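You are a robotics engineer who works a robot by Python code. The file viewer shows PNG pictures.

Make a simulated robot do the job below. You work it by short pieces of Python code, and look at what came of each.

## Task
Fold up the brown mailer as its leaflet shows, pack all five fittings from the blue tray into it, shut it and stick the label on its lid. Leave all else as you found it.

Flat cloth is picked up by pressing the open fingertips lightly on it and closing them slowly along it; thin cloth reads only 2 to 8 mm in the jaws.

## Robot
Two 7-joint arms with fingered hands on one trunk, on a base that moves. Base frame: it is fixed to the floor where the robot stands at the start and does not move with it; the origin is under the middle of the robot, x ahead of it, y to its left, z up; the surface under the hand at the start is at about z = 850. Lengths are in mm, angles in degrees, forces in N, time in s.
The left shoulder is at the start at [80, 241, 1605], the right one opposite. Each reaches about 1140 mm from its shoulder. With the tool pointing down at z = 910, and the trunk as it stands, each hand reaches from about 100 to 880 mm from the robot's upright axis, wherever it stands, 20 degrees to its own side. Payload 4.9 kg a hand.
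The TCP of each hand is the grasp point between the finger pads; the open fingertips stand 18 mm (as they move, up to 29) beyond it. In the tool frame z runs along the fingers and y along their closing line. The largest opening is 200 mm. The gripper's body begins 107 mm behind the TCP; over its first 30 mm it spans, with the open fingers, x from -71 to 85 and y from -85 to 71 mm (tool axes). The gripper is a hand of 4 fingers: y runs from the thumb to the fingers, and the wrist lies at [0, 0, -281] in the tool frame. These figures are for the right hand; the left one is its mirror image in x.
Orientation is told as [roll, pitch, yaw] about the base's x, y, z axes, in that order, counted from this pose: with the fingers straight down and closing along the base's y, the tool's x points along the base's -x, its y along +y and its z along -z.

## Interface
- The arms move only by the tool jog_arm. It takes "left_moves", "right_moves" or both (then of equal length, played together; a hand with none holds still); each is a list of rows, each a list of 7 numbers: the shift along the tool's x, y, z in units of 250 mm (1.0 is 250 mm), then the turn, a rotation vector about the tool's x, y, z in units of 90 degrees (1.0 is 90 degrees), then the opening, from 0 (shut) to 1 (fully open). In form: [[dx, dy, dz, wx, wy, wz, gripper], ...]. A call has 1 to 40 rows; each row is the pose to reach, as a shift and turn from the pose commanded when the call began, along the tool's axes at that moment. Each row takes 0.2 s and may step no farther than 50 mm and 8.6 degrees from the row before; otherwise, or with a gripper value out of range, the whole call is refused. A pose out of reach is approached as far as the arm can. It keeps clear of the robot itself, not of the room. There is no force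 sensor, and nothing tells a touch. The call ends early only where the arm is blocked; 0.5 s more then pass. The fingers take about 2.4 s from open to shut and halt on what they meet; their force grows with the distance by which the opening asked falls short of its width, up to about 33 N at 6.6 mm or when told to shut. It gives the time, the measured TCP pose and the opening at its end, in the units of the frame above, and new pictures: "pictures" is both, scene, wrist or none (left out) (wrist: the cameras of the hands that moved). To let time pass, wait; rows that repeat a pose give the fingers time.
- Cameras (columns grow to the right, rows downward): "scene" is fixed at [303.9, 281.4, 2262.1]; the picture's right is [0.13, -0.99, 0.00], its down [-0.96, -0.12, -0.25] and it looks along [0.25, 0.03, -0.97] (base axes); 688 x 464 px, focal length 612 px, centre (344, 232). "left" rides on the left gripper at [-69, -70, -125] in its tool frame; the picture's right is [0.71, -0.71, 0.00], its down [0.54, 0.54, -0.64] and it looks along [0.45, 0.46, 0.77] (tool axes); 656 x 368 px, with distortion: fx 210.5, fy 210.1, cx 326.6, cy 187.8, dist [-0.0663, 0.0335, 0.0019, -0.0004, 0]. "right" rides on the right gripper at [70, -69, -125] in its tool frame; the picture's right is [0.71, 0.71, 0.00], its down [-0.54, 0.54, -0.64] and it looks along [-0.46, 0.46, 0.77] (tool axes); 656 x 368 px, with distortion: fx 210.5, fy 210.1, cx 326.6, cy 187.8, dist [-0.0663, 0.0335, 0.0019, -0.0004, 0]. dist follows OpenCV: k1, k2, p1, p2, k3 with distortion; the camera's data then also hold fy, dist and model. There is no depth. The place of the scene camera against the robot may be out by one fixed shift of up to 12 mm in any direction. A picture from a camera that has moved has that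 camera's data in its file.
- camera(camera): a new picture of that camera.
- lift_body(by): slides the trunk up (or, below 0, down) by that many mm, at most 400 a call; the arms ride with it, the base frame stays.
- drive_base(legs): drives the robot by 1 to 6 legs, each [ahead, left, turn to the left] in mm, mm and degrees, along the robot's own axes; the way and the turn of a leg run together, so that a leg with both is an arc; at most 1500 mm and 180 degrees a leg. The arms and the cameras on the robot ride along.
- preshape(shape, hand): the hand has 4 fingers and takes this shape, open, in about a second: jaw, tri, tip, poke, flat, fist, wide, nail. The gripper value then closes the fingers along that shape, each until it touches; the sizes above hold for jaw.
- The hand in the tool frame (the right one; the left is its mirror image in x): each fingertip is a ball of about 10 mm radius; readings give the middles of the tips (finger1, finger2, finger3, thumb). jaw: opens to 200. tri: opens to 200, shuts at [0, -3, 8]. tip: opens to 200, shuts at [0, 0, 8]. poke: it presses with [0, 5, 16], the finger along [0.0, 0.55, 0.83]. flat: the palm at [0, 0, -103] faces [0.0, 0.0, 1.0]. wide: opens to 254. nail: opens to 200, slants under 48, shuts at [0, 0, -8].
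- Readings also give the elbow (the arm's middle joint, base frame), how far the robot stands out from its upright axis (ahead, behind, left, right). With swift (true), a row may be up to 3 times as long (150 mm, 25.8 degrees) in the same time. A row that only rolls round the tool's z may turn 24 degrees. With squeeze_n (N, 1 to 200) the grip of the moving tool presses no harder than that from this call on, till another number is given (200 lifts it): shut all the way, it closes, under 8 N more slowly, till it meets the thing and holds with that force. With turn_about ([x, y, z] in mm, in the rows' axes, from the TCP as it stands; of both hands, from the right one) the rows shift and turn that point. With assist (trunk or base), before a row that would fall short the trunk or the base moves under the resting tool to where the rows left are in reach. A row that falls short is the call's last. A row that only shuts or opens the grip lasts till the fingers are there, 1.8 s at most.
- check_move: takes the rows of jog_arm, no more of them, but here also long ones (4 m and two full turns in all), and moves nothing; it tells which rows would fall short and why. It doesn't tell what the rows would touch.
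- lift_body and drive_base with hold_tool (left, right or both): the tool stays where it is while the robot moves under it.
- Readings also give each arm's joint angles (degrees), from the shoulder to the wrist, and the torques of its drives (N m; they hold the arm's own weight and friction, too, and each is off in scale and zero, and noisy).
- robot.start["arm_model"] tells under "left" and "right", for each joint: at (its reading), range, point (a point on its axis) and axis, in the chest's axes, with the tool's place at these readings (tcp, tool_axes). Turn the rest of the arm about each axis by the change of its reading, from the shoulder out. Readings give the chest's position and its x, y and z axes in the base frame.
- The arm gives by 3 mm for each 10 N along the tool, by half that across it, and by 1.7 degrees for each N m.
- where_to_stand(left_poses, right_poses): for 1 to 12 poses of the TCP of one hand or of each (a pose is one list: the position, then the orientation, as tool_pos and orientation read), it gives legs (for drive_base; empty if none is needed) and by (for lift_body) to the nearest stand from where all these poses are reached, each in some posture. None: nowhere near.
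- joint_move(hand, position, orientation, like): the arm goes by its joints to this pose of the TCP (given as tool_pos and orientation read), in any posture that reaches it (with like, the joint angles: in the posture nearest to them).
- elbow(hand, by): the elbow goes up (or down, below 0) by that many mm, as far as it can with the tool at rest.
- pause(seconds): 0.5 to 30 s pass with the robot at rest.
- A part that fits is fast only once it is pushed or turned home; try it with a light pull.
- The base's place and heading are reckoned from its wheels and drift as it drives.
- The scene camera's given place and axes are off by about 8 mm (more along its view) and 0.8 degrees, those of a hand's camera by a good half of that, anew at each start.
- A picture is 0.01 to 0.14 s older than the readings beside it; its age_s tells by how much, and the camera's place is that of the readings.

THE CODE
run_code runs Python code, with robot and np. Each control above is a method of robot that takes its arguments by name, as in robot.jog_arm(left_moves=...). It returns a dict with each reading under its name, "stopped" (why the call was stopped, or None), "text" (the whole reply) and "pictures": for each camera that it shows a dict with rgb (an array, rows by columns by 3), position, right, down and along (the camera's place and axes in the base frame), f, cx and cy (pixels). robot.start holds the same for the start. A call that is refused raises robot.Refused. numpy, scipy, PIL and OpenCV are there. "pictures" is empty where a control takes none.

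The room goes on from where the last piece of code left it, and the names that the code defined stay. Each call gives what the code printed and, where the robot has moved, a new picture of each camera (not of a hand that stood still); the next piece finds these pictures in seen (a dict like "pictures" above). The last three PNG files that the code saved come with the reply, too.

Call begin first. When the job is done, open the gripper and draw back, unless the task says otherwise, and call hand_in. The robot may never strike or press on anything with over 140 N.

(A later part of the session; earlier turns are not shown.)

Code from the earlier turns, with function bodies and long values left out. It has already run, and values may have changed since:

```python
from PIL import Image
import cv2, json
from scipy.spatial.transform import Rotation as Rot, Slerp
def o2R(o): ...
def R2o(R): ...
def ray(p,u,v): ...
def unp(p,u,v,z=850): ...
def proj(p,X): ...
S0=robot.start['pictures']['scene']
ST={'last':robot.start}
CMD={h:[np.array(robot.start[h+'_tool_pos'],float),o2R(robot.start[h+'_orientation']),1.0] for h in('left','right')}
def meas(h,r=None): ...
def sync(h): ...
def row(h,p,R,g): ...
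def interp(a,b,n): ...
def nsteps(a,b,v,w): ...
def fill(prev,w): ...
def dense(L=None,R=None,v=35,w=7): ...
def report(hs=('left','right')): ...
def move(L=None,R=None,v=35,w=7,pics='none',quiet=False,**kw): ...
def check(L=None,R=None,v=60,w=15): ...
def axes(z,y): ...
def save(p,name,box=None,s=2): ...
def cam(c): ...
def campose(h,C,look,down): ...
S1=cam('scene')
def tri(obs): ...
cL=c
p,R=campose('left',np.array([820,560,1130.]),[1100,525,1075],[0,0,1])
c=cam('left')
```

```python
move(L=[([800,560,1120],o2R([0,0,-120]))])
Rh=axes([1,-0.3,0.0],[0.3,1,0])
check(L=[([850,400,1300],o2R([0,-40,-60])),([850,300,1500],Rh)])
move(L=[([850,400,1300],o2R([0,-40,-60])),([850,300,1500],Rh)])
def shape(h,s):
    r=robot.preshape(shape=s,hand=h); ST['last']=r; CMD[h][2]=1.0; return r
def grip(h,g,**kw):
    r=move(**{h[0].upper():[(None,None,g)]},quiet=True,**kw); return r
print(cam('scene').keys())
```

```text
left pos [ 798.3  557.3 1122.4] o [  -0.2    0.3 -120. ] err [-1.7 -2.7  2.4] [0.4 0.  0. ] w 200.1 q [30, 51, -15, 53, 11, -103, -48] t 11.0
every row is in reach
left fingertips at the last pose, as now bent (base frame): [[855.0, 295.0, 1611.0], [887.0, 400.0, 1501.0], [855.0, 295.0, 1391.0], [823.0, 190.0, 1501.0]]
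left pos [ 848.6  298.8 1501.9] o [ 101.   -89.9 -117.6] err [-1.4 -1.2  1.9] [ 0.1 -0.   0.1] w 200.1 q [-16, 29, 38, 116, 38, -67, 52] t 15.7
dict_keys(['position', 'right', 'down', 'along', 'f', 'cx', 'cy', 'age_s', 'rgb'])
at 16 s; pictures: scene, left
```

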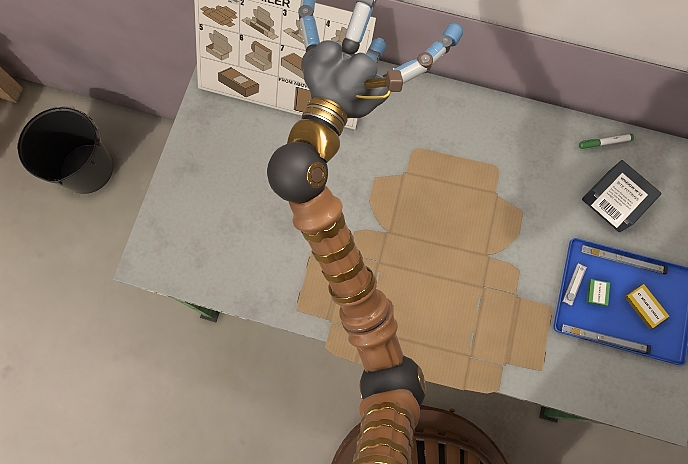

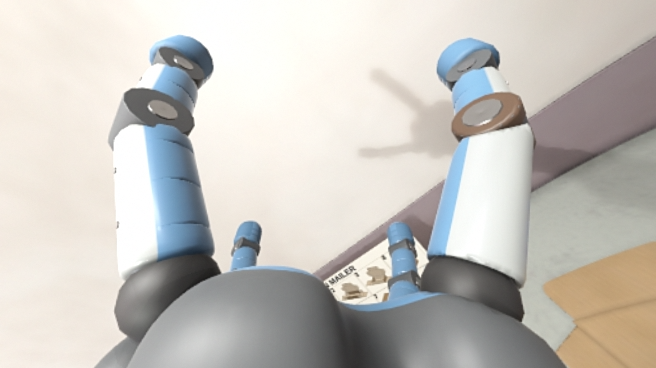

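```python
Rh=axes([0.55,-0.8,0.2],[0.8,0.55,0.2])
move(L=[([700,150,1550],Rh)])
tiles=[]; TIPS={}
for s,gs in [('jaw',[1,.5,.2,0]),('nail',[1,.3,.15,0]),('tip',[.2,0]),('tri',[.2,0]),('poke',[1,0]),('flat',[1,.5,0]),('fist',[1])]:
    shape('left',s)
    for g in gs:
        move(L=[(None,None,g),(None,None,g),(None,None,g)],quiet=True)
        r=ST['last']; print(s,g,r['left_gripper_width'],r['left_fingertips']); TIPS[s,g]=r['left_fingertips']
        c=cam('scene'); u,v=proj(c,CMD['left'][0]-Rh[:,2]*70)[0].astype(int)
        t=cv2.resize(c['rgb'][max(v-120,0):max(v-120,0)+240,u-120:u+120],(480,480),interpolation=cv2.INTER_CUBIC).copy()
        cv2.putText(t,f'{s} {g}',(5,25),0,0.9,(255,255,0),2); tiles.append(t)
def sheet(tiles,name,n=3):
    tiles=list(tiles)
    while len(tiles)%n: tiles.append(np.zeros_like(tiles[0]))
    Image.fromarray(np.vstack([np.hstack(tiles[i:i+n]) for i in range(0,len(tiles),n)])).save(name)
sheet(tiles[:9],'a.png'); sheet(tiles[9:],'b.png')
```

```text
left pos [ 696.7  148.2 1550. ] o [136.3 -73.9 169.5] err [-3.3 -1.8  0. ] [-0.   0.1  0.1] w 200.1 q [-15, 23, 37, 122, 78, -82, 38] t 17.9
jaw 1 200.1 [[-110.6, -0.4, 8.8], [-0.2, 110.4, 8.5], [110.1, -1.1, 8.0], [-0.6, -110.7, 8.4]]
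jaw 0.5 99.4 [[-59.1, 0.3, 8.6], [-0.3, 60.3, 8.5], [59.9, 0.2, 8.1], [0.3, -59.4, 8.7]]
jaw 0.2 40.5 [[-28.8, -0.2, 8.4], [0.2, 29.2, 7.1], [28.4, 0.0, 8.2], [-0.4, -29.4, 7.3]]
jaw 0 0.2 [[-9.9, 1.1, 8.7], [0.5, 8.7, 7.5], [9.8, 1.0, 9.2], [0.0, -6.0, 7.6]]
nail 1 198.1 [[-146.6, -0.2, -13.0], [-0.5, 109.0, 8.1], [146.0, 0.2, -13.4], [0.1, -108.9, 7.5]]
nail 0.3 59.1 [[-146.6, -0.2, -13.0], [0.0, 40.5, 0.1], [144.3, -0.4, -12.7], [-0.6, -40.4, 0.1]]
nail 0.15 29.5 [[-146.6, -0.2, -13.0], [0.5, 23.9, -7.9], [144.3, -0.4, -12.7], [0.1, -24.4, -7.5]]
nail 0 0.0 [[-129.8, 0.3, -1.3], [0.2, 7.5, -8.7], [128.4, 0.8, 1.3], [0.2, -5.3, -9.4]]
tip 0.2 39.7 [[-145.6, 0.4, -12.9], [0.1, 28.9, 8.5], [142.2, 0.0, -10.3], [0.1, -29.8, 8.3]]
tip 0 0.1 [[-131.0, -0.2, -2.8], [-0.5, 6.2, 6.7], [131.0, 0.3, -1.3], [0.1, -5.5, 7.1]]
tri 0.2 39.3 [[-29.0, -0.8, 8.2], [-0.3, 29.2, 7.7], [29.5, -0.1, 7.6], [0.4, -30.4, 7.9]]
tri 0 0.1 [[-9.5, 1.4, 8.1], [0.1, 9.2, 8.4], [9.8, 1.2, 8.5], [-0.1, -8.6, 7.9]]
poke 1 0.1 [[-33.6, -0.3, -38.7], [0.4, 33.3, -38.2], [34.2, -0.6, -38.6], [0.0, -0.2, 8.4]]
poke 0 0.1 [[-33.6, -0.3, -38.7], [0.4, 33.3, -38.2], [34.2, -0.6, -38.6], [0.0, -0.2, 8.4]]
flat 1 0.0 [[-32.3, 4.6, 18.6], [0.9, 36.5, 19.0], [32.6, 4.2, 19.6], [0.5, 28.0, -10.1]]
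flat 0.5 0.0 [[-32.3, 4.6, 18.6], [0.9, 36.5, 19.0], [32.6, 4.2, 19.6], [0.5, 28.0, -10.1]]
flat 0 0.0 [[-32.3, 4.6, 18.6], [0.9, 36.5, 19.0], [32.6, 4.2, 19.6], [0.5, 28.0, -10.1]]
fist 1 0.0 [[14.2, 2.0, -94.6], [-12.2, -24.0, -42.2], [-16.6, -2.4, -59.0], [0.0, 2.9, -87.3]]
at 63 s; pictures: scene, left, a.png, b.png
```

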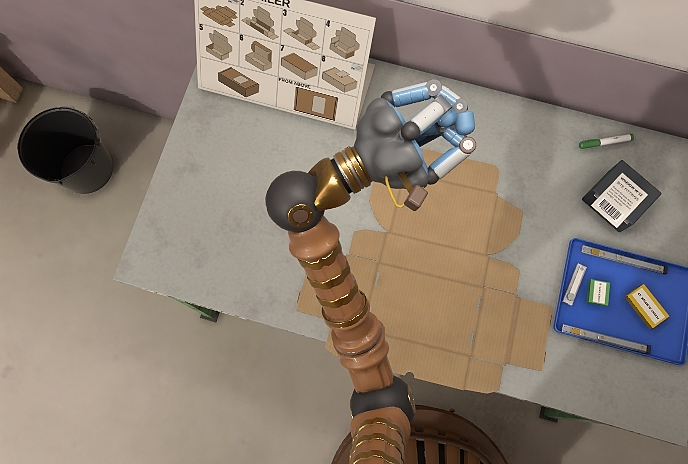

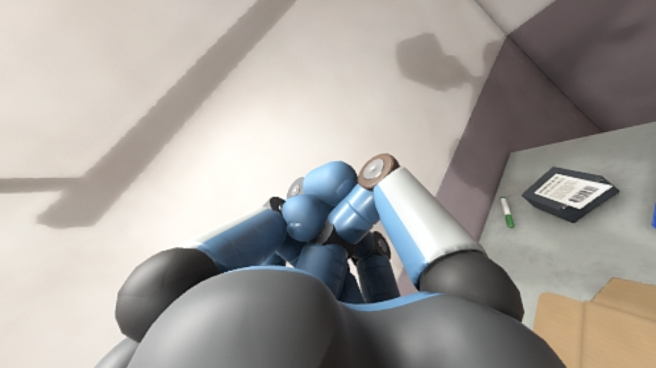

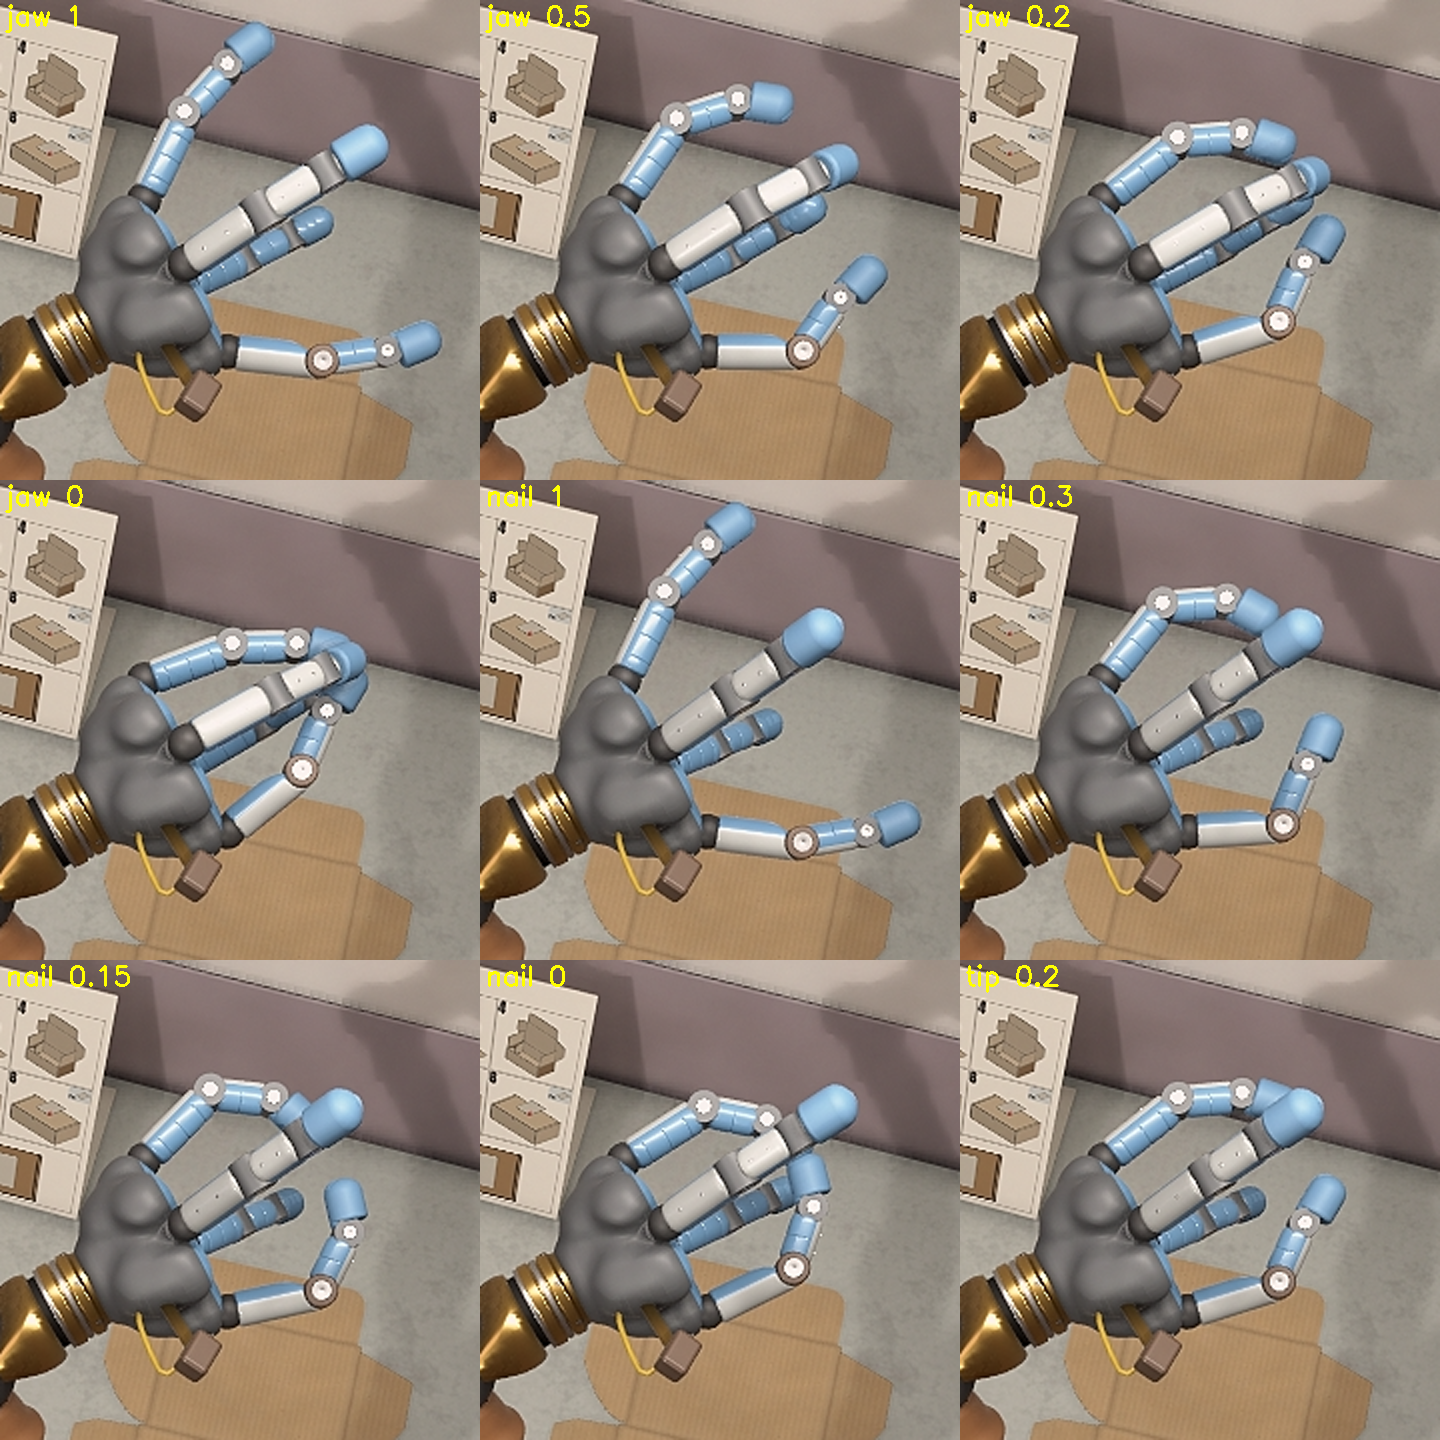

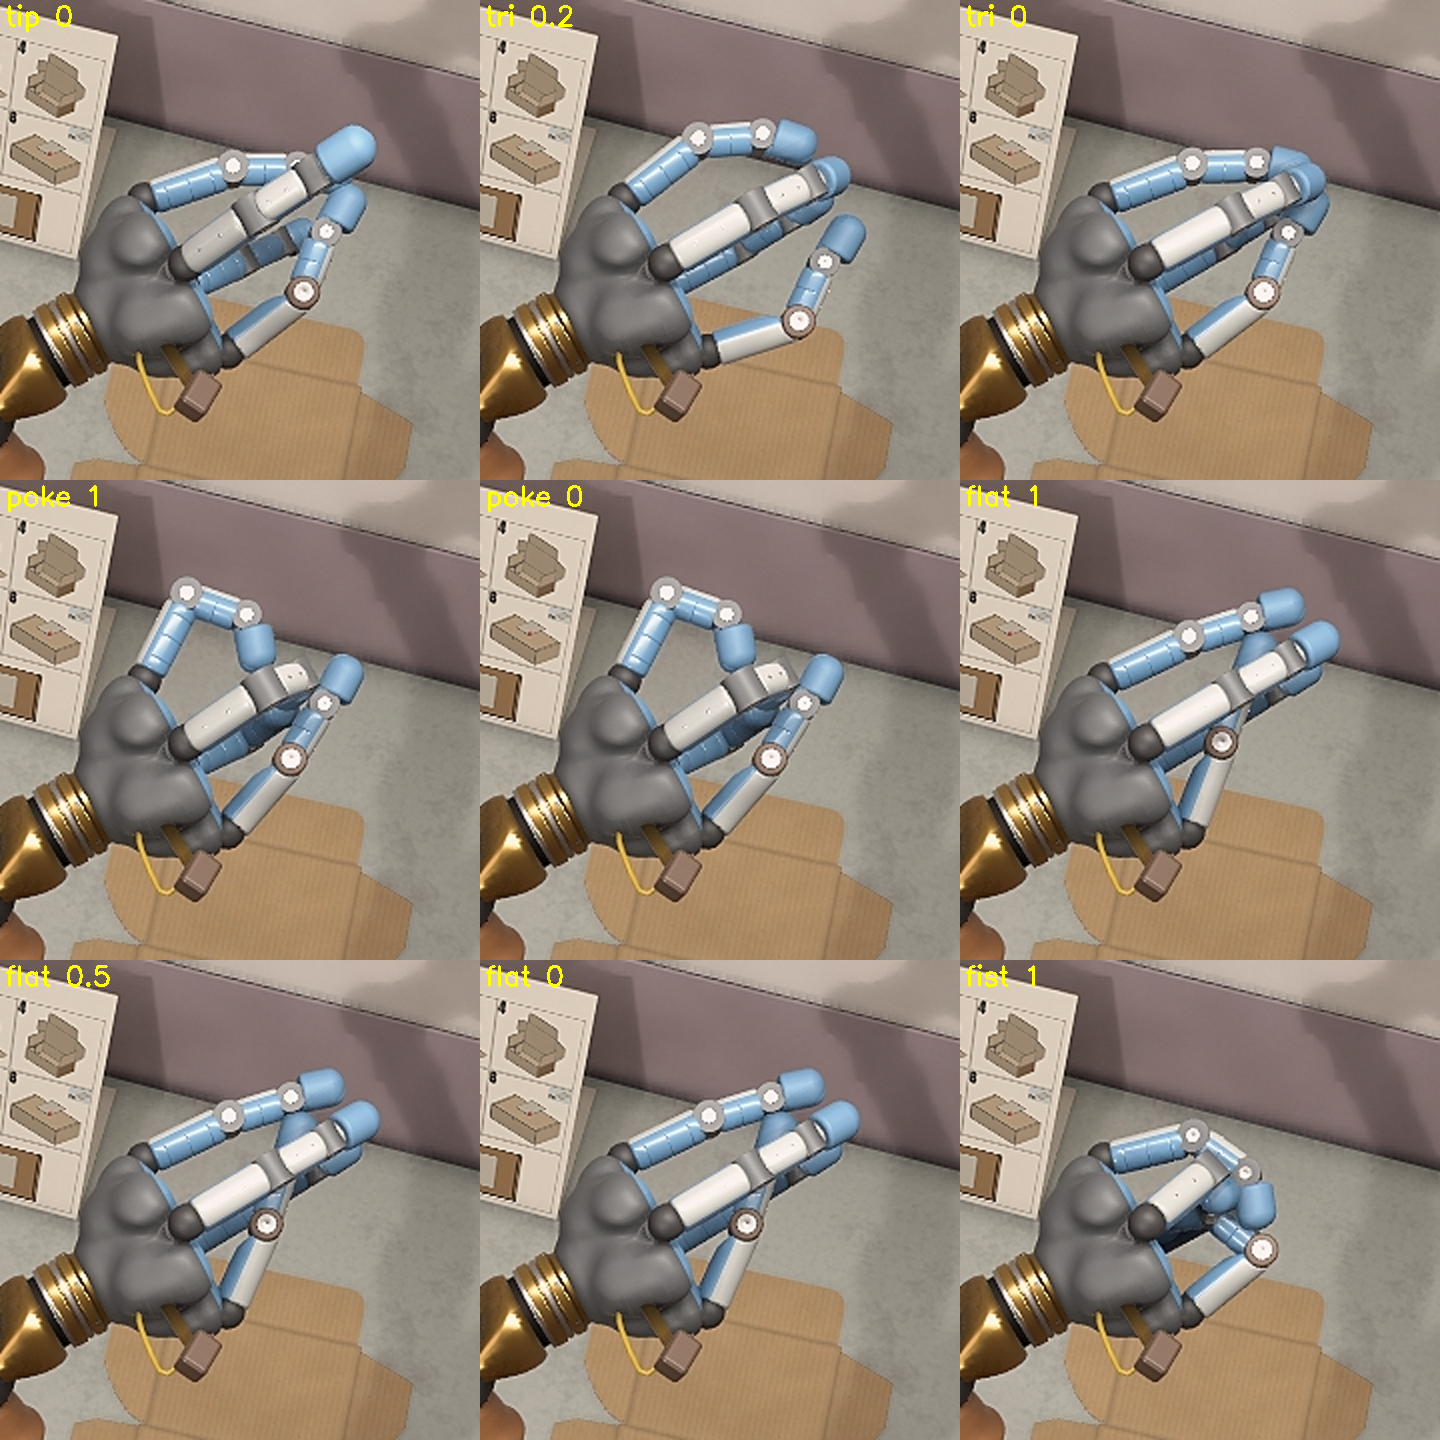

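```python
shape('left','jaw')
move(L=[([750,420,1300],o2R([0,-35,-60])),([600,520,1150],o2R([0,0,-60]))])
r=robot.joint_move(hand='right',position=[600,-300,1150],orientation=[0,0,30],like=[-10,25,-10,100,0,-112,-50]); ST['last']=r; sync('right'); report()
VL=[];VR=[]
def snap(h):
    c=cam(h); return c
for C,look,dn in [([450,330,1130],[540,200,850],[-1,1,0]),([520,180,1150],[530,150,850],[0,1,0]),([700,250,1130],[720,150,850],[0,1,0]),([450,200,1120],[520,200,850],[1,0,0])]:
    p,R=campose('left',np.array(C,float),look,dn); print(p.round(),R2o(R).round()); check(L=[(p,R)])
```

```text
left pos [ 597.3  518.1 1151.1] o [  0.3  -0.1 -60. ] err [-2.7 -1.9  1.1] [ 0.1 -0.3  0. ] w 199.3 q [79, 57, -83, 102, 58, -102, 47] t 68.3
left pos [ 597.3  519.2 1150.7] o [  0.3  -0.2 -60. ] err [-2.7 -0.8  0.7] [-0.  -0.4  0. ] w 199.3 q [79, 57, -83, 102, 58, -102, 47] t 72.0
right pos [ 599.6 -299.9 1151.5] o [ 0.2  0.2 29.8] err [0. 0. 0.] [0. 0. 0.] w 199.8 q [64, 61, -92, 113, 62, -99, -73] t 72.0
[499. 262. 995.] [-64. -36.  27.]
every row is in reach
left fingertips at the last pose, as now bent (base frame): [[582.0, 295.0, 1057.0], [532.0, 324.0, 913.0], [422.0, 216.0, 927.0], [472.0, 186.0, 1072.0]]
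[526. 158. 993.] [-35. -32. -36.]
every row is in reach
left fingertips at the last pose, as now bent (base frame): [[599.0, 96.0, 1045.0], [603.0, 204.0, 935.0], [448.0, 205.0, 929.0], [444.0, 97.0, 1040.0]]
[711. 191. 983.] [-48. -41. -28.]
every row is in reach
left fingertips at the last pose, as now bent (base frame): [[782.0, 142.0, 1052.0], [791.0, 221.0, 919.0], [636.0, 222.0, 907.0], [626.0, 143.0, 1040.0]]
[484. 200. 964.] [ -19.  -18. -132.]
every row is in reach
left fingertips at the last pose, as now bent (base frame): [[408.0, 121.0, 990.0], [548.0, 121.0, 924.0], [549.0, 276.0, 924.0], [408.0, 276.0, 991.0]]
at 72 s; pictures: scene, right, left
```

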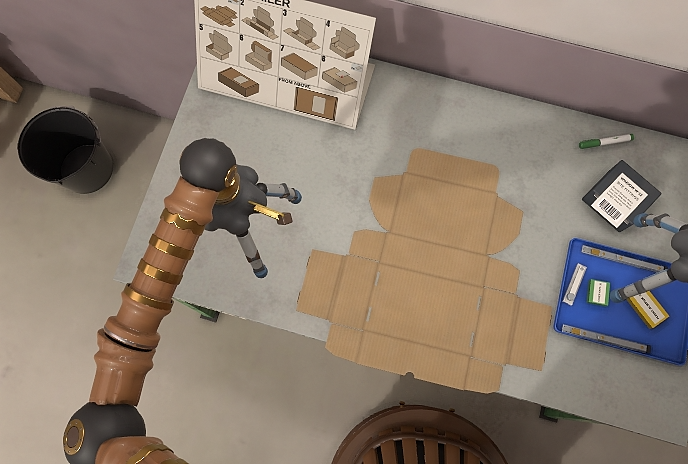

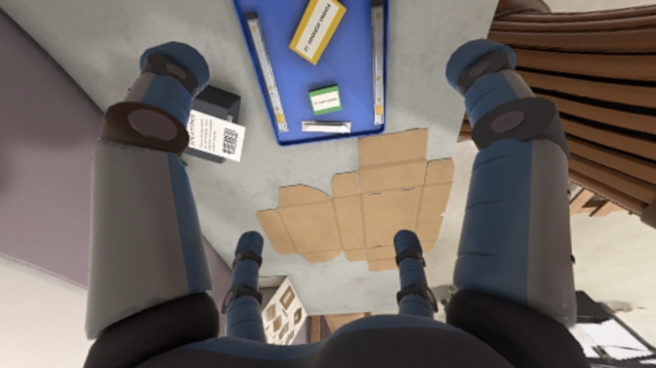

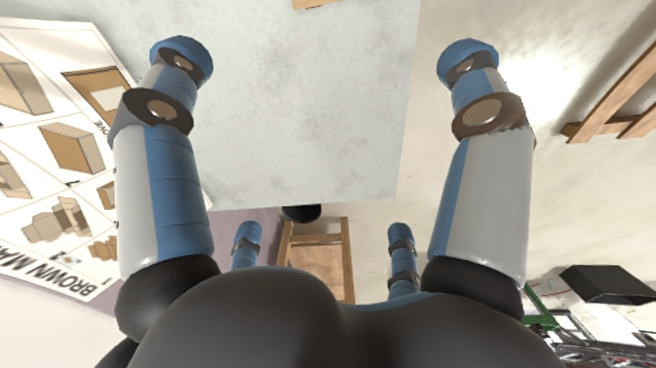

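```python
S2=cam('scene')
VL=[];VR=[cam('right')]
for p,o in [([520,300,1020],[0,0,-135]),([480,150,1000],[0,0,-135]),([700,130,1000],[0,0,-130]),([540,170,1020],[0,0,-50]),([720,120,1020],[0,0,-30])]:
    move(L=[(p,o2R(o))]); robot.pause(seconds=0.5); VL.append(cam('left'))
move(L=[([600,560,1100],o2R([0,0,-90]))])
for p,o in [([520,-50,1020],[0,0,45]),([480,90,1000],[0,0,-45]),([700,50,1000],[0,0,0]),([560,100,1020],[0,0,130]),([500,230,1000],[0,0,40])]:
    move(R=[(p,o2R(o))]); robot.pause(seconds=0.5); VR.append(cam('right'))
move(R=[([600,-300,1120],o2R([0,0,45]))])
sheet([c['rgb'] for c in VL],'a.png',2); sheet([c['rgb'] for c in VR],'b.png',2)
```

```text
left pos [ 518.9  298.5 1019.6] o [  -0.2    0.5 -135. ] err [-1.1 -1.5 -0.4] [ 0.5 -0.2  0. ] w 199.3 q [75, 56, -112, 116, 50, -88, 3] t 74.6
left pos [ 476.7  147.3 1000.4] o [-1.000e-01  4.000e-01 -1.349e+02] err [-3.3 -2.7  0.4] [ 0.4 -0.2  0.1] w 199.3 q [63, 47, -113, 118, 42, -94, 18] t 76.7
left pos [698.3 128.6 999.1] o [   0.     0.3 -130.3] err [-1.7 -1.4 -0.9] [ 0.2 -0.2 -0.3] w 199.3 q [35, 52, -88, 83, 52, -87, 7] t 79.7
left pos [ 538.2  167.3 1019.9] o [  0.3  -0.4 -50.2] err [-1.8 -2.7 -0.1] [-0.1 -0.5 -0.2] w 199.3 q [64, 28, -93, 112, 29, -108, 79] t 83.1
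left pos [ 716.8  117.9 1019.9] o [  0.    0.1 -30.1] err [-3.2 -2.1 -0.1] [ 0.1  0.1 -0.1] w 199.3 q [28, 41, -65, 80, 37, -98, 97] t 85.3
left pos [ 597.8  558.4 1101. ] o [  0.2  -0.1 -90. ] err [-2.2 -1.6  1. ] [-0.1 -0.2  0. ] w 199.3 q [80, 52, -81, 95, 53, -100, 9] t 89.8
right pos [ 520.   -50.8 1017.7] o [-0.3  0.  45.2] err [ 0.  -0.8 -2.3] [-0.2 -0.2  0.2] w 199.8 q [42, 48, -103, 110, 46, -94, -64] t 92.3
right pos [477.9  89.4 996.9] o [  0.1  -0.1 -45.1] err [-2.1 -0.6 -3.1] [-0.  -0.1 -0.1] w 199.8 q [20, 24, -77, 102, 24, -106, 18] t 95.8
right pos [700.6  50.9 997.9] o [-0.3 -0.1  0.2] err [ 0.6  0.9 -2.1] [-0.3 -0.1  0.2] w 199.8 q [11, 48, -73, 70, 45, -89, -37] t 98.2
right pos [ 558.6   99.6 1016.7] o [ -0.2   0.4 130.4] err [-1.4 -0.4 -3.3] [-0.2 -0.4  0.4] w 199.8 q [15, 60, -100, 92, 58, -83, -138] t 103.0
right pos [499.5 229.2 997.9] o [-0.1  0.1 40. ] err [-0.5 -0.8 -2.1] [-0.1  0.   0. ] w 199.8 q [-4, 46, -80, 82, 45, -92, -49] t 106.6
right pos [ 599.2 -299.7 1118.6] o [-0.2  0.  45. ] err [-0.8  0.3 -1.4] [-0.1 -0.1 -0. ] w 199.8 q [65, 56, -92, 111, 57, -99, -91] t 110.9
at 111 s; pictures: scene, right, left, a.png, b.png
```

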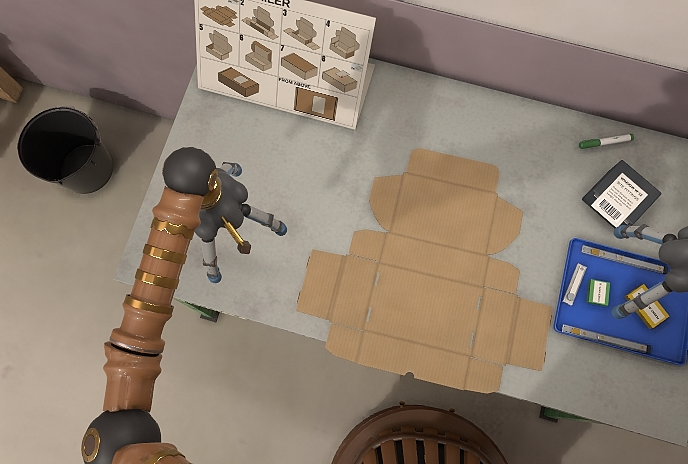

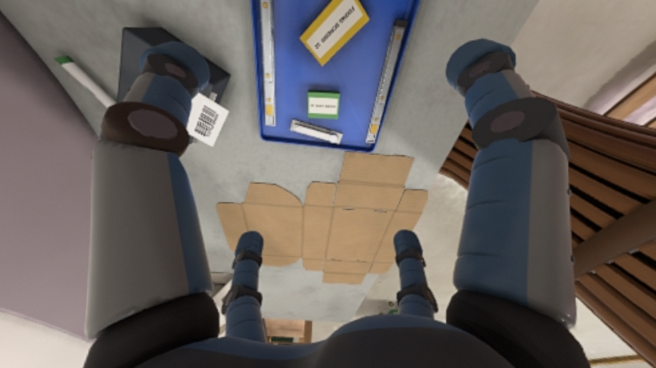

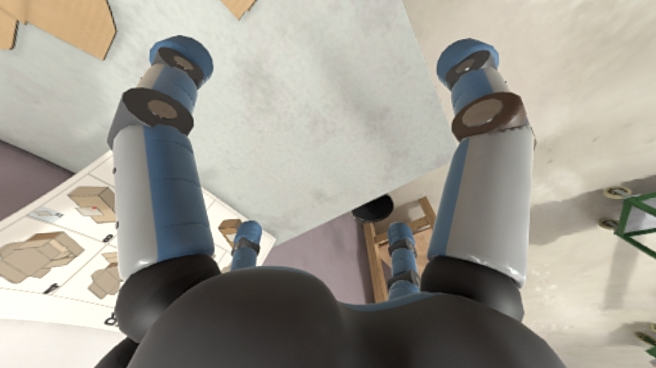

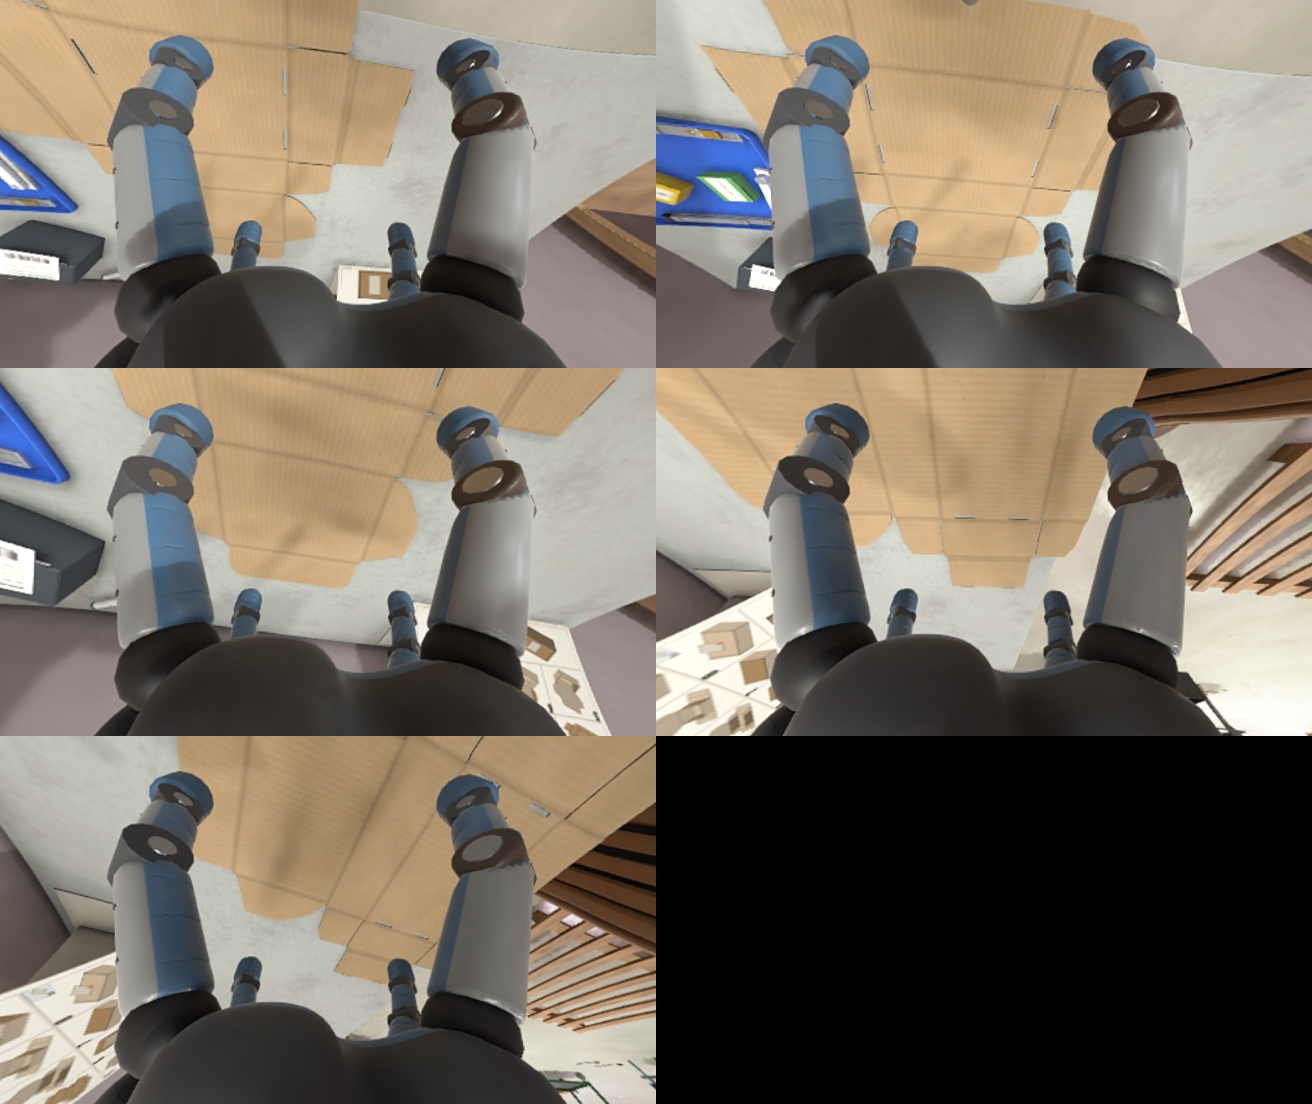

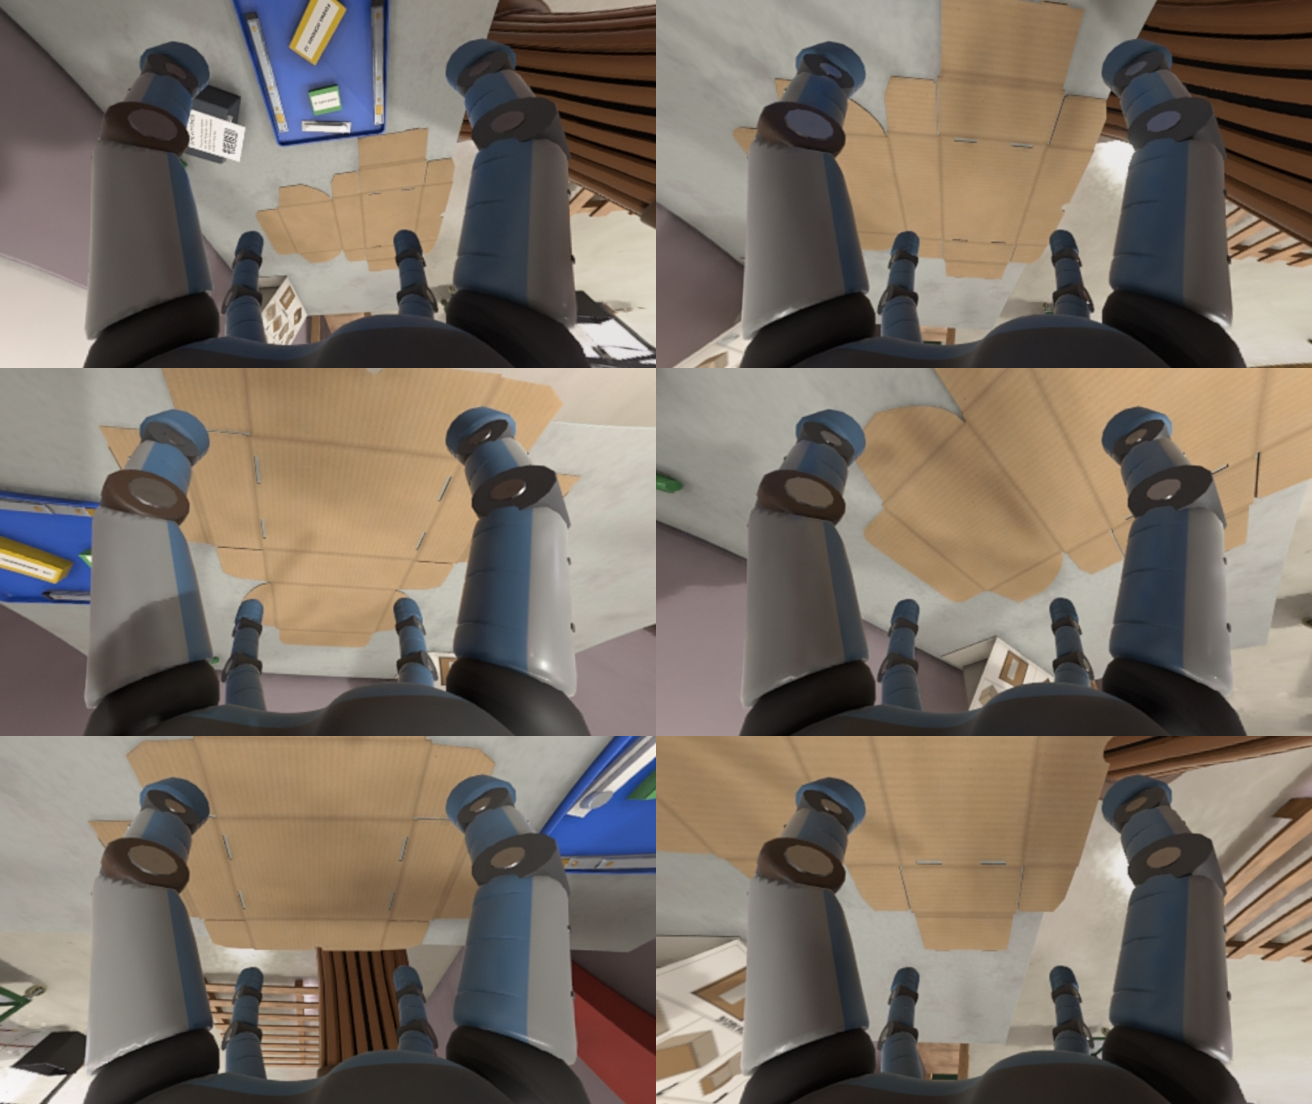

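```python
def ortho(p,O,ex,ey,w,h,res=1.0):
    # image columns along ex, rows along ey, centred on O
    jj,ii=np.meshgrid(np.arange(w)-(w-1)/2,np.arange(h)-(h-1)/2)
    X=np.array(O,float)+res*(jj.reshape(-1,1)*np.array(ex)+ii.reshape(-1,1)*np.array(ey))
    uv=proj(p,X); d=(X-p['position'])@p['along']; uv[d<20]=-10
    m=uv.reshape(h,w,2).astype(np.float32)
    return cv2.remap(p['rgb'],m[...,0],m[...,1],cv2.INTER_CUBIC),m
th=np.radians(-6.4); bx=np.array([np.cos(th),np.sin(th),0]); by=np.array([-np.sin(th),np.cos(th),0])
tl=[ortho(c,[610,112,851],-by,-bx,640,640)[0] for c in [S2]+VL+VR]
sheet(tl[:6],'a.png',3); sheet(tl[6:],'b.png',3)
```

```text
at 111 s; pictures: a.png, b.png
```

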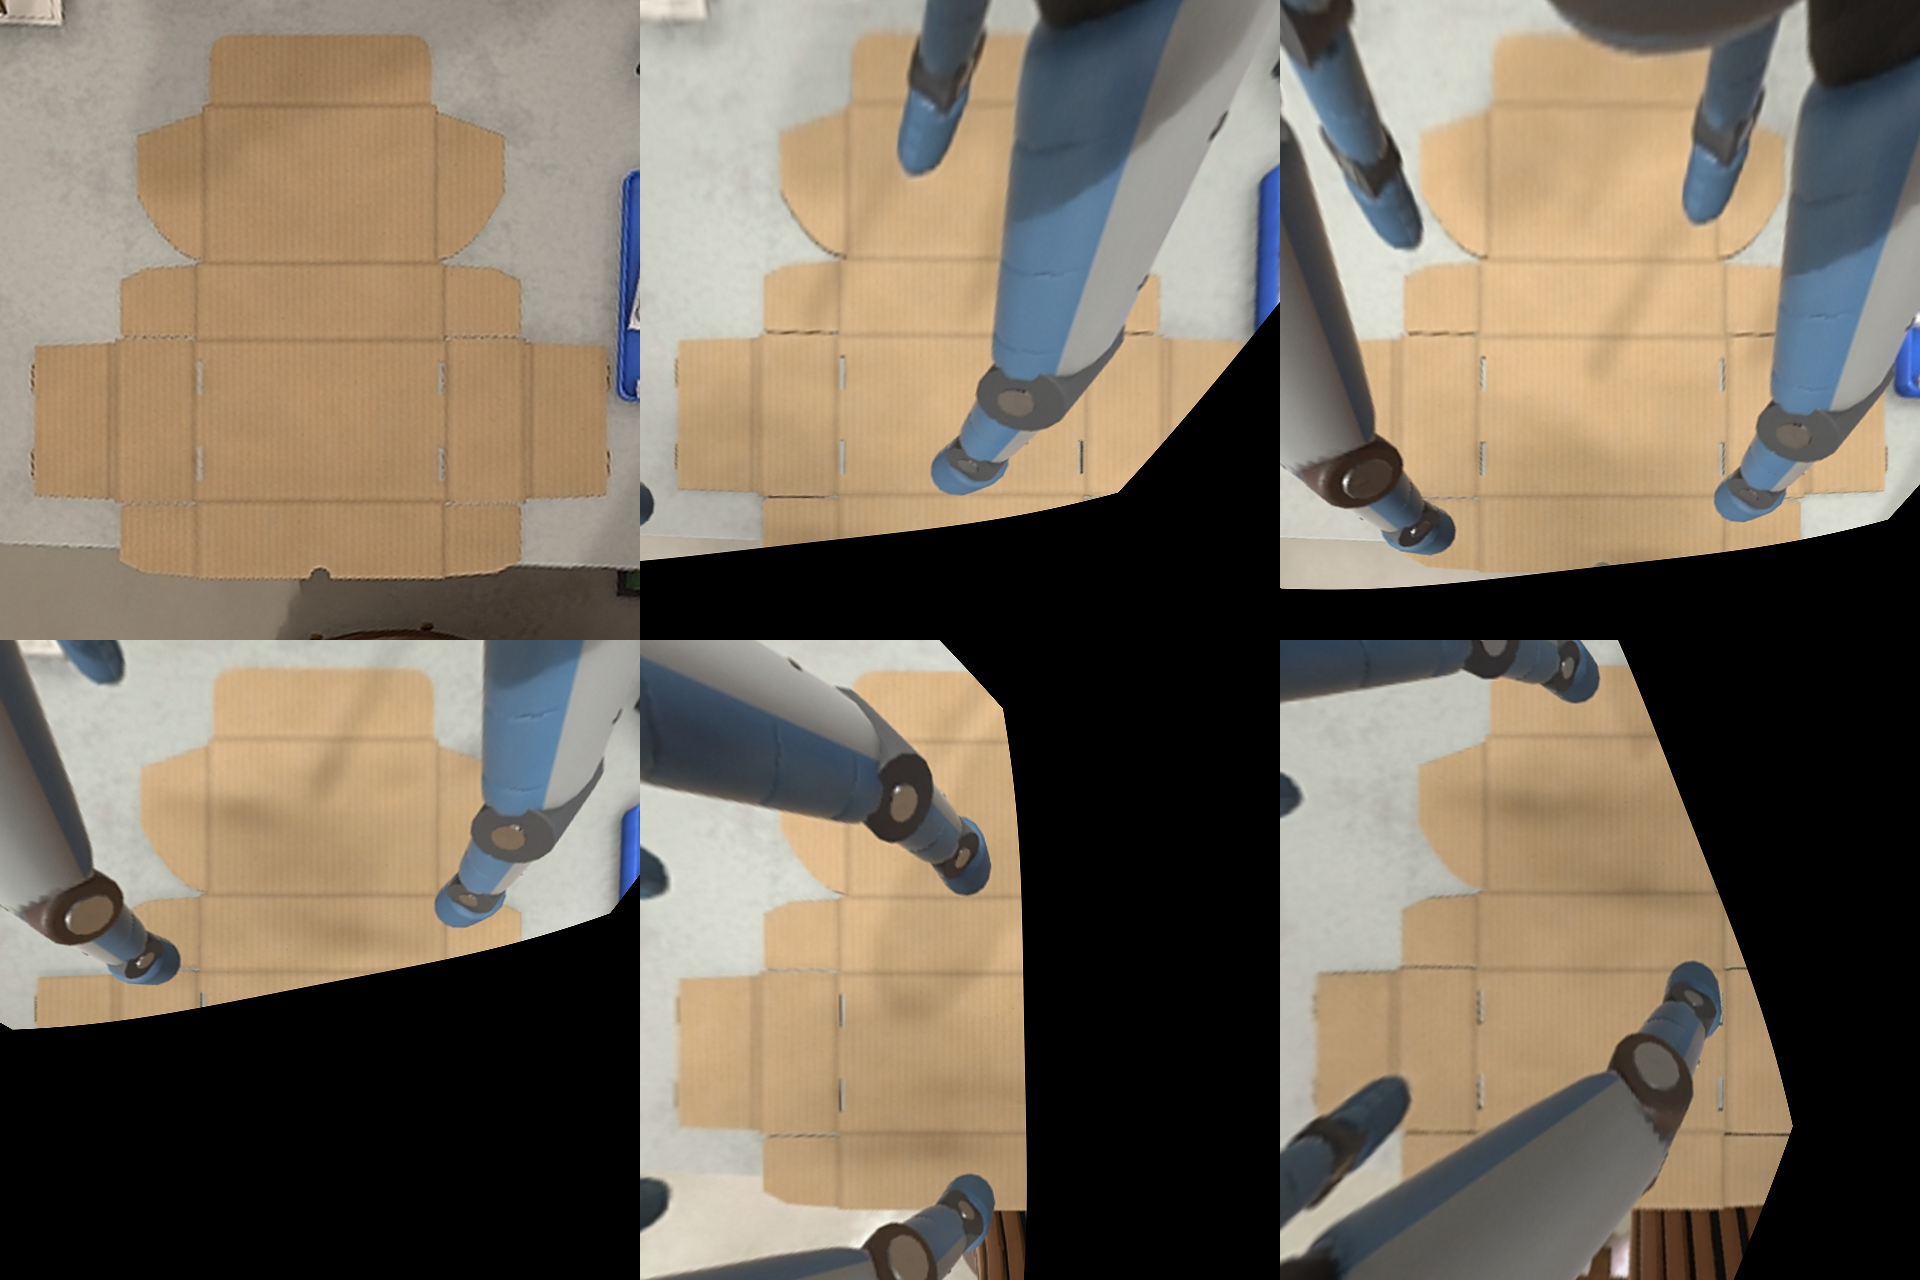

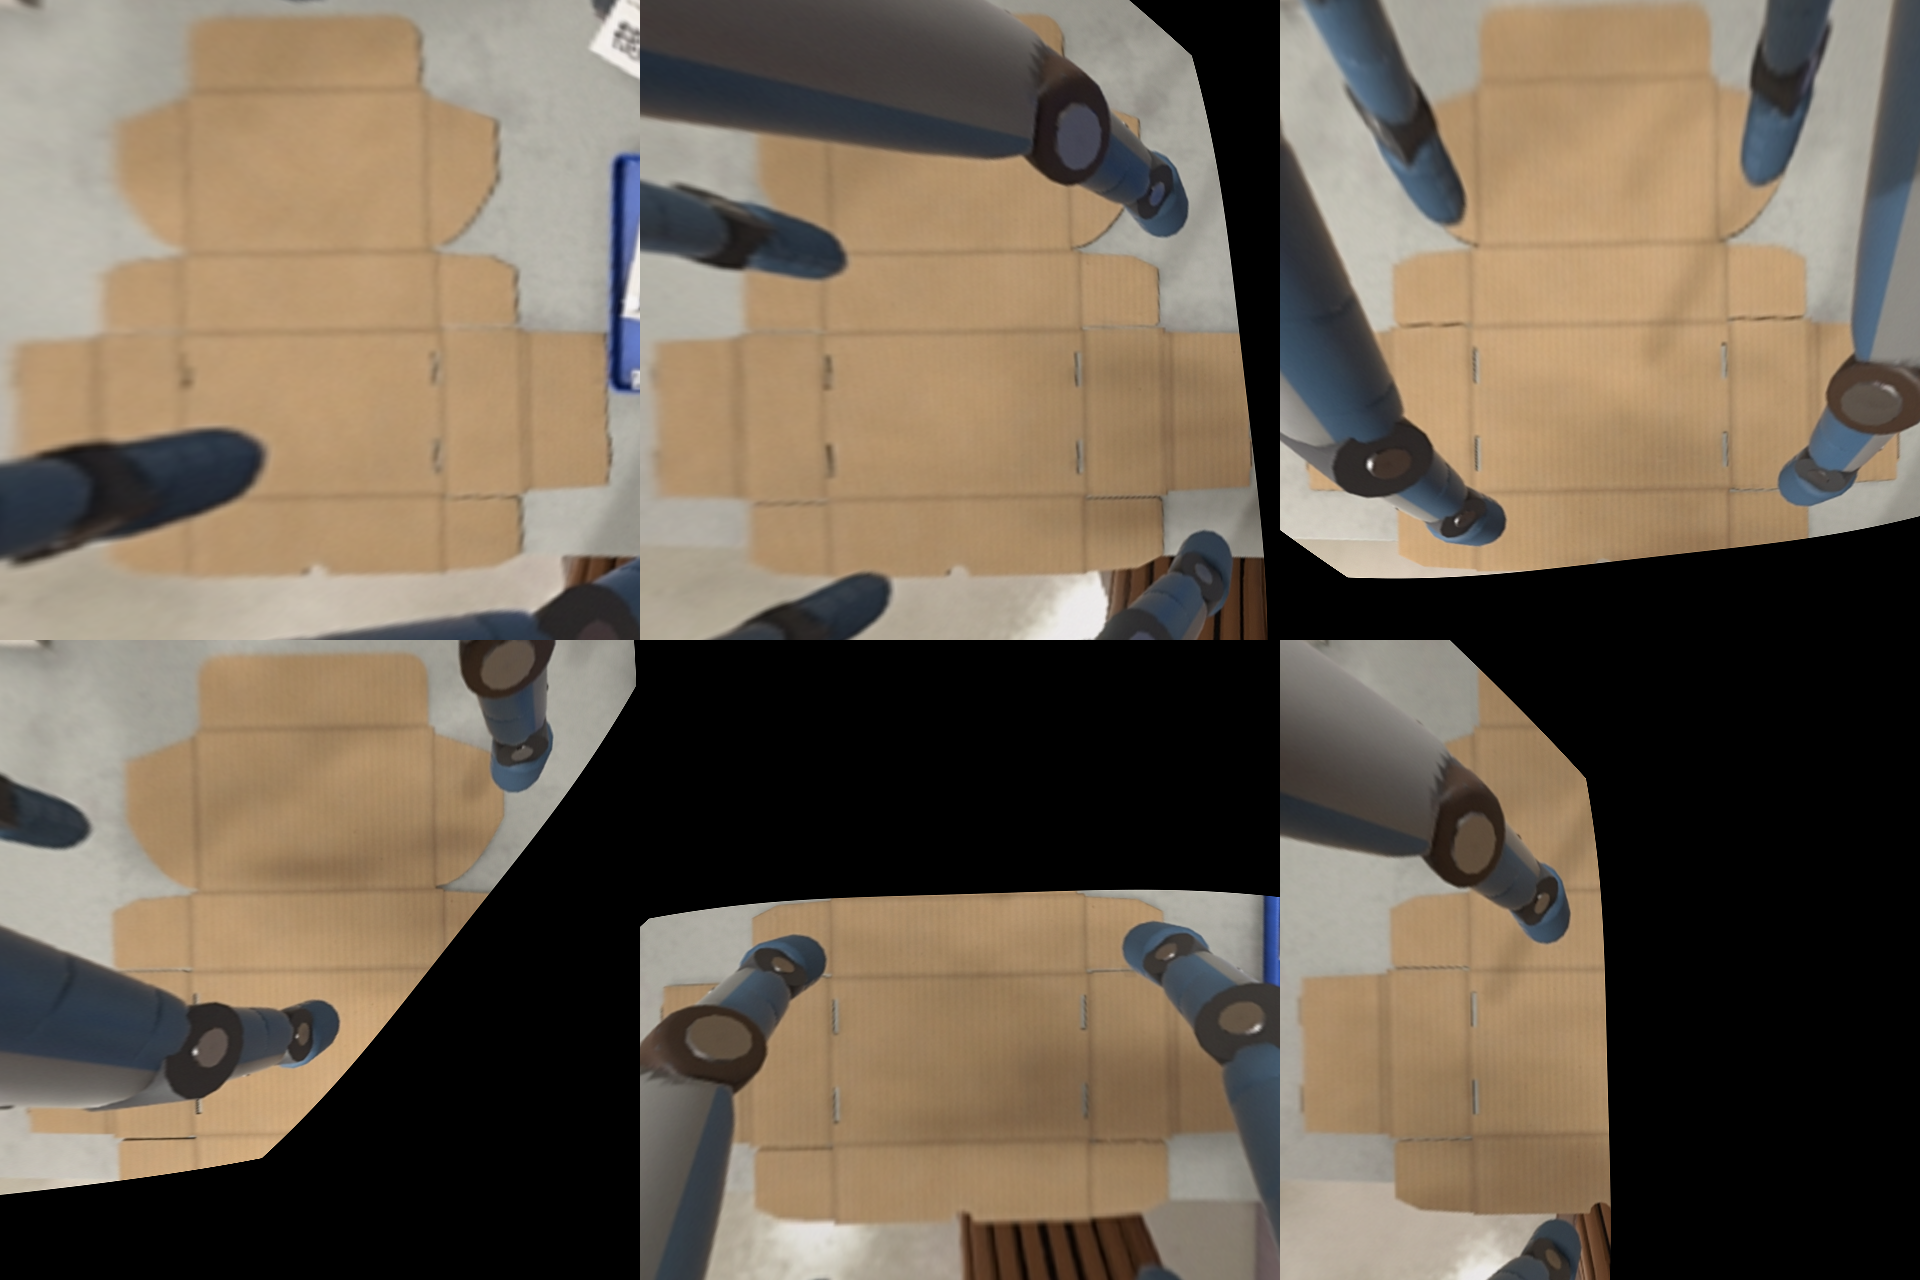

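```python
from scipy.optimize import least_squares
views=[S2]+VL+VR; kind=['scene']+['left']*len(VL)+['right']*len(VR)
orth=[ortho(c,[610,112,851],-by,-bx,720,720) for c in views]
feats=[(213,38),(428,38),(206,107),(435,107),(138,135),(503,135),(203,262),(438,262),(122,280),(520,280),(197,340),(444,340),(120,340),(522,340),(35,346),(607,346),(35,495),(607,495),(120,502),(522,502),(197,502),(444,502),(200,377),(200,463),(441,377),(441,463),(320,572)]
feats=[(u+40,v+40) for u,v in feats]
def prep(t):
    t=t.astype(np.float32)+5; g=np.log(t.sum(2)); c=np.log(t[...,0]/t[...,2])
    g=cv2.GaussianBlur(g,(0,0),1.5)-cv2.GaussianBlur(g,(0,0),6); c=cv2.GaussianBlur(c,(0,0),1.5)*0.5
    return np.dstack([g,c]).astype(np.float32)
PR=[prep(o[0]) for o in orth]; OBS=[]; hw=18; sr=34
for j,(u,v) in enumerate(feats):
    T=PR[0][v-hw:v+hw+1,u-hw:u+hw+1]; OBS.append((0,j,*orth[0][1][v,u]))
    for i in range(1,len(views)):
        W=PR[i][v-hw-sr:v+hw+sr+1,u-hw-sr:u+hw+sr+1]
        m=cv2.matchTemplate(W,T,cv2.TM_CCOEFF_NORMED); _,mx,_,(a,b)=cv2.minMaxLoc(m)
        pat=orth[i][0][v+b-sr-hw:v+b-sr+hw+1,u+a-sr-hw:u+a-sr+hw+1].astype(int)
        if mx>0.78 and 0<a<2*sr and 0<b<2*sr and (pat.sum(2)<150).mean()<0.01 and (pat[...,2]>pat[...,0]+15).mean()<0.01:
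            da=0.5*(m[b,a-1]-m[b,a+1])/(m[b,a-1]-2*m[b,a]+m[b,a+1]); db=0.5*(m[b-1,a]-m[b+1,a])/(m[b-1,a]-2*m[b,a]+m[b+1,a])
            uv=cv2.remap(orth[i][1],np.float32([[u+a-sr+da]]),np.float32([[v+b-sr+db]]),cv2.INTER_LINEAR)[0,0]
            OBS.append((i,j,*uv))
print(len(OBS),np.bincount([o[0] for o in OBS]))
def corr(p,d):
    Rc=np.c_[p['right'],p['down'],p['along']]; q=dict(p); q['position']=p['position']+Rc@d[:3]
    Rc=Rc@Rot.from_rotvec(np.radians(d[3:])).as_matrix(); q['right'],q['down'],q['along']=Rc.T; return q
nf=len(feats); nv=len(views)
X0=np.array([unp(S2,o[2],o[3],851)[:2] for o in OBS if o[0]==0])
def unpack(x):
    D={'scene':x[0:6],'left':x[6:12],'right':x[12:18]}; z=x[18]; X=np.c_[x[19:19+2*nf].reshape(-1,2),np.full(nf,z)]; E=x[19+2*nf:].reshape(nv,6); return D,X,E
OB=np.array(OBS)
def res(x):
    D,X,E=unpack(x); out=[]
    for i in range(nv):
        o=OB[OB[:,0]==i]; q=corr(views[i],D[kind[i]]+E[i]); out.append(((proj(q,X[o[:,1].astype(int)])-o[:,2:])/0.4).ravel())
    out+=[D['scene']/[10,10,14,.8,.8,.8],D['left']/[4,4,5,.5,.5,.5],D['right']/[4,4,5,.5,.5,.5],(E/[.7,.7,.7,.12,.12,.12]).ravel(),[(x[18]-852)/10]]
    return np.concatenate(out)
x0=np.r_[np.zeros(18),851,X0.ravel(),np.zeros(nv*6)]
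sol=least_squares(res,x0,loss='soft_l1'); D,XF,E=unpack(sol.x)
print({k:v.round(2) for k,v in D.items()},XF[0,2]); rr=res(sol.x)[:2*len(OBS)]*.4; print(np.median(abs(rr)),np.sort(abs(rr))[-20:].round(1)); print(E.round(1))
cov=np.linalg.inv(sol.jac.T@sol.jac); print(np.sqrt(np.diag(cov))[:19].round(2))
print(XF.round(1))
```

```text
151 [27 13 13  7 11  9 15 11 16 10  9 10]
{'scene': array([  2.96,  -2.16, -13.4 ,   0.17,  -0.11,  -0.39]), 'left': array([ 0.02,  2.46, -2.82,  0.02,  0.42, -0.44]), 'right': array([ 0.1 , -4.23,  2.8 ,  0.36,  0.03,  0.52])} 848.9721212947667
0.14772922111839648 [ 0.7  0.7  0.7  0.8  0.8  0.9  1.   1.   1.1  1.2  1.2  1.2  1.2  1.2
  1.3  1.4  1.5  2.5  2.5 11.2]
[[ 0.  -0.  -0.   0.  -0.  -0. ]
 [ 0.4 -0.1 -2.3  0.1  0.1 -0. ]
 [-0.2  0.6  0.7 -0.  -0.2 -0. ]
 [ 0.7 -0.2  0.3 -0.   0.  -0.1]
 [-1.  -0.1  0.4 -0.   0.1 -0.1]
 [-0.  -0.1 -0.7  0.  -0.   0.3]
 [ 0.2  0.3 -0.   0.   0.  -0. ]
 [-0.2  0.  -0.2 -0.  -0.   0. ]
 [-0.  -0.3  0.3  0.1 -0.2  0. ]
 [ 0.  -0.4 -0.5  0.  -0.   0. ]
 [ 0.   0.4  0.6 -0.1  0.2 -0.1]
 [-0.  -0.1 -0.   0.   0.  -0. ]]
[7.48 6.7  5.08 0.28 0.31 0.18 1.   2.59 3.03 0.12 0.16 0.13 0.71 2.58
 3.03 0.09 0.11 0.12 3.94]
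[[ 913.6  186.6  849. ]
 [ 889.9  -29.1  849. ]
 [ 843.9  201.5  849. ]
 [ 819.8  -28.7  849. ]
 [ 823.3  273.   849. ]
 [ 784.6  -93.7  849. ]
 [ 688.3  221.4  849. ]
 [ 663.6  -15.8  849. ]
 [ 678.9  304.4  849. ]
 [ 636.   -96.6  849. ]
 [ 610.3  236.   849. ]
 [ 584.3  -13.1  849. ]
 [ 618.8  313.1  849. ]
 [ 576.6  -91.7  849. ]
 [ 621.5  399.7  849. ]
 [ 561.1 -176.4  849. ]
 [ 471.2  415.4  849. ]
 [ 411.5 -159.9  849. ]
 [ 455.5  330.   849. ]
 [ 413.5  -75.9  849. ]
 [ 447.8  252.7  849. ]
 [ 421.9    4.3  849. ]
 [ 572.7  235.2  849. ]
 [ 486.3  244.1  849. ]
 [ 547.5   -5.8  849. ]
 [ 460.6    3.2  849. ]
 [ 364.   136.2  849. ]]
at 111 s; pictures: none, as the robot has not moved
```

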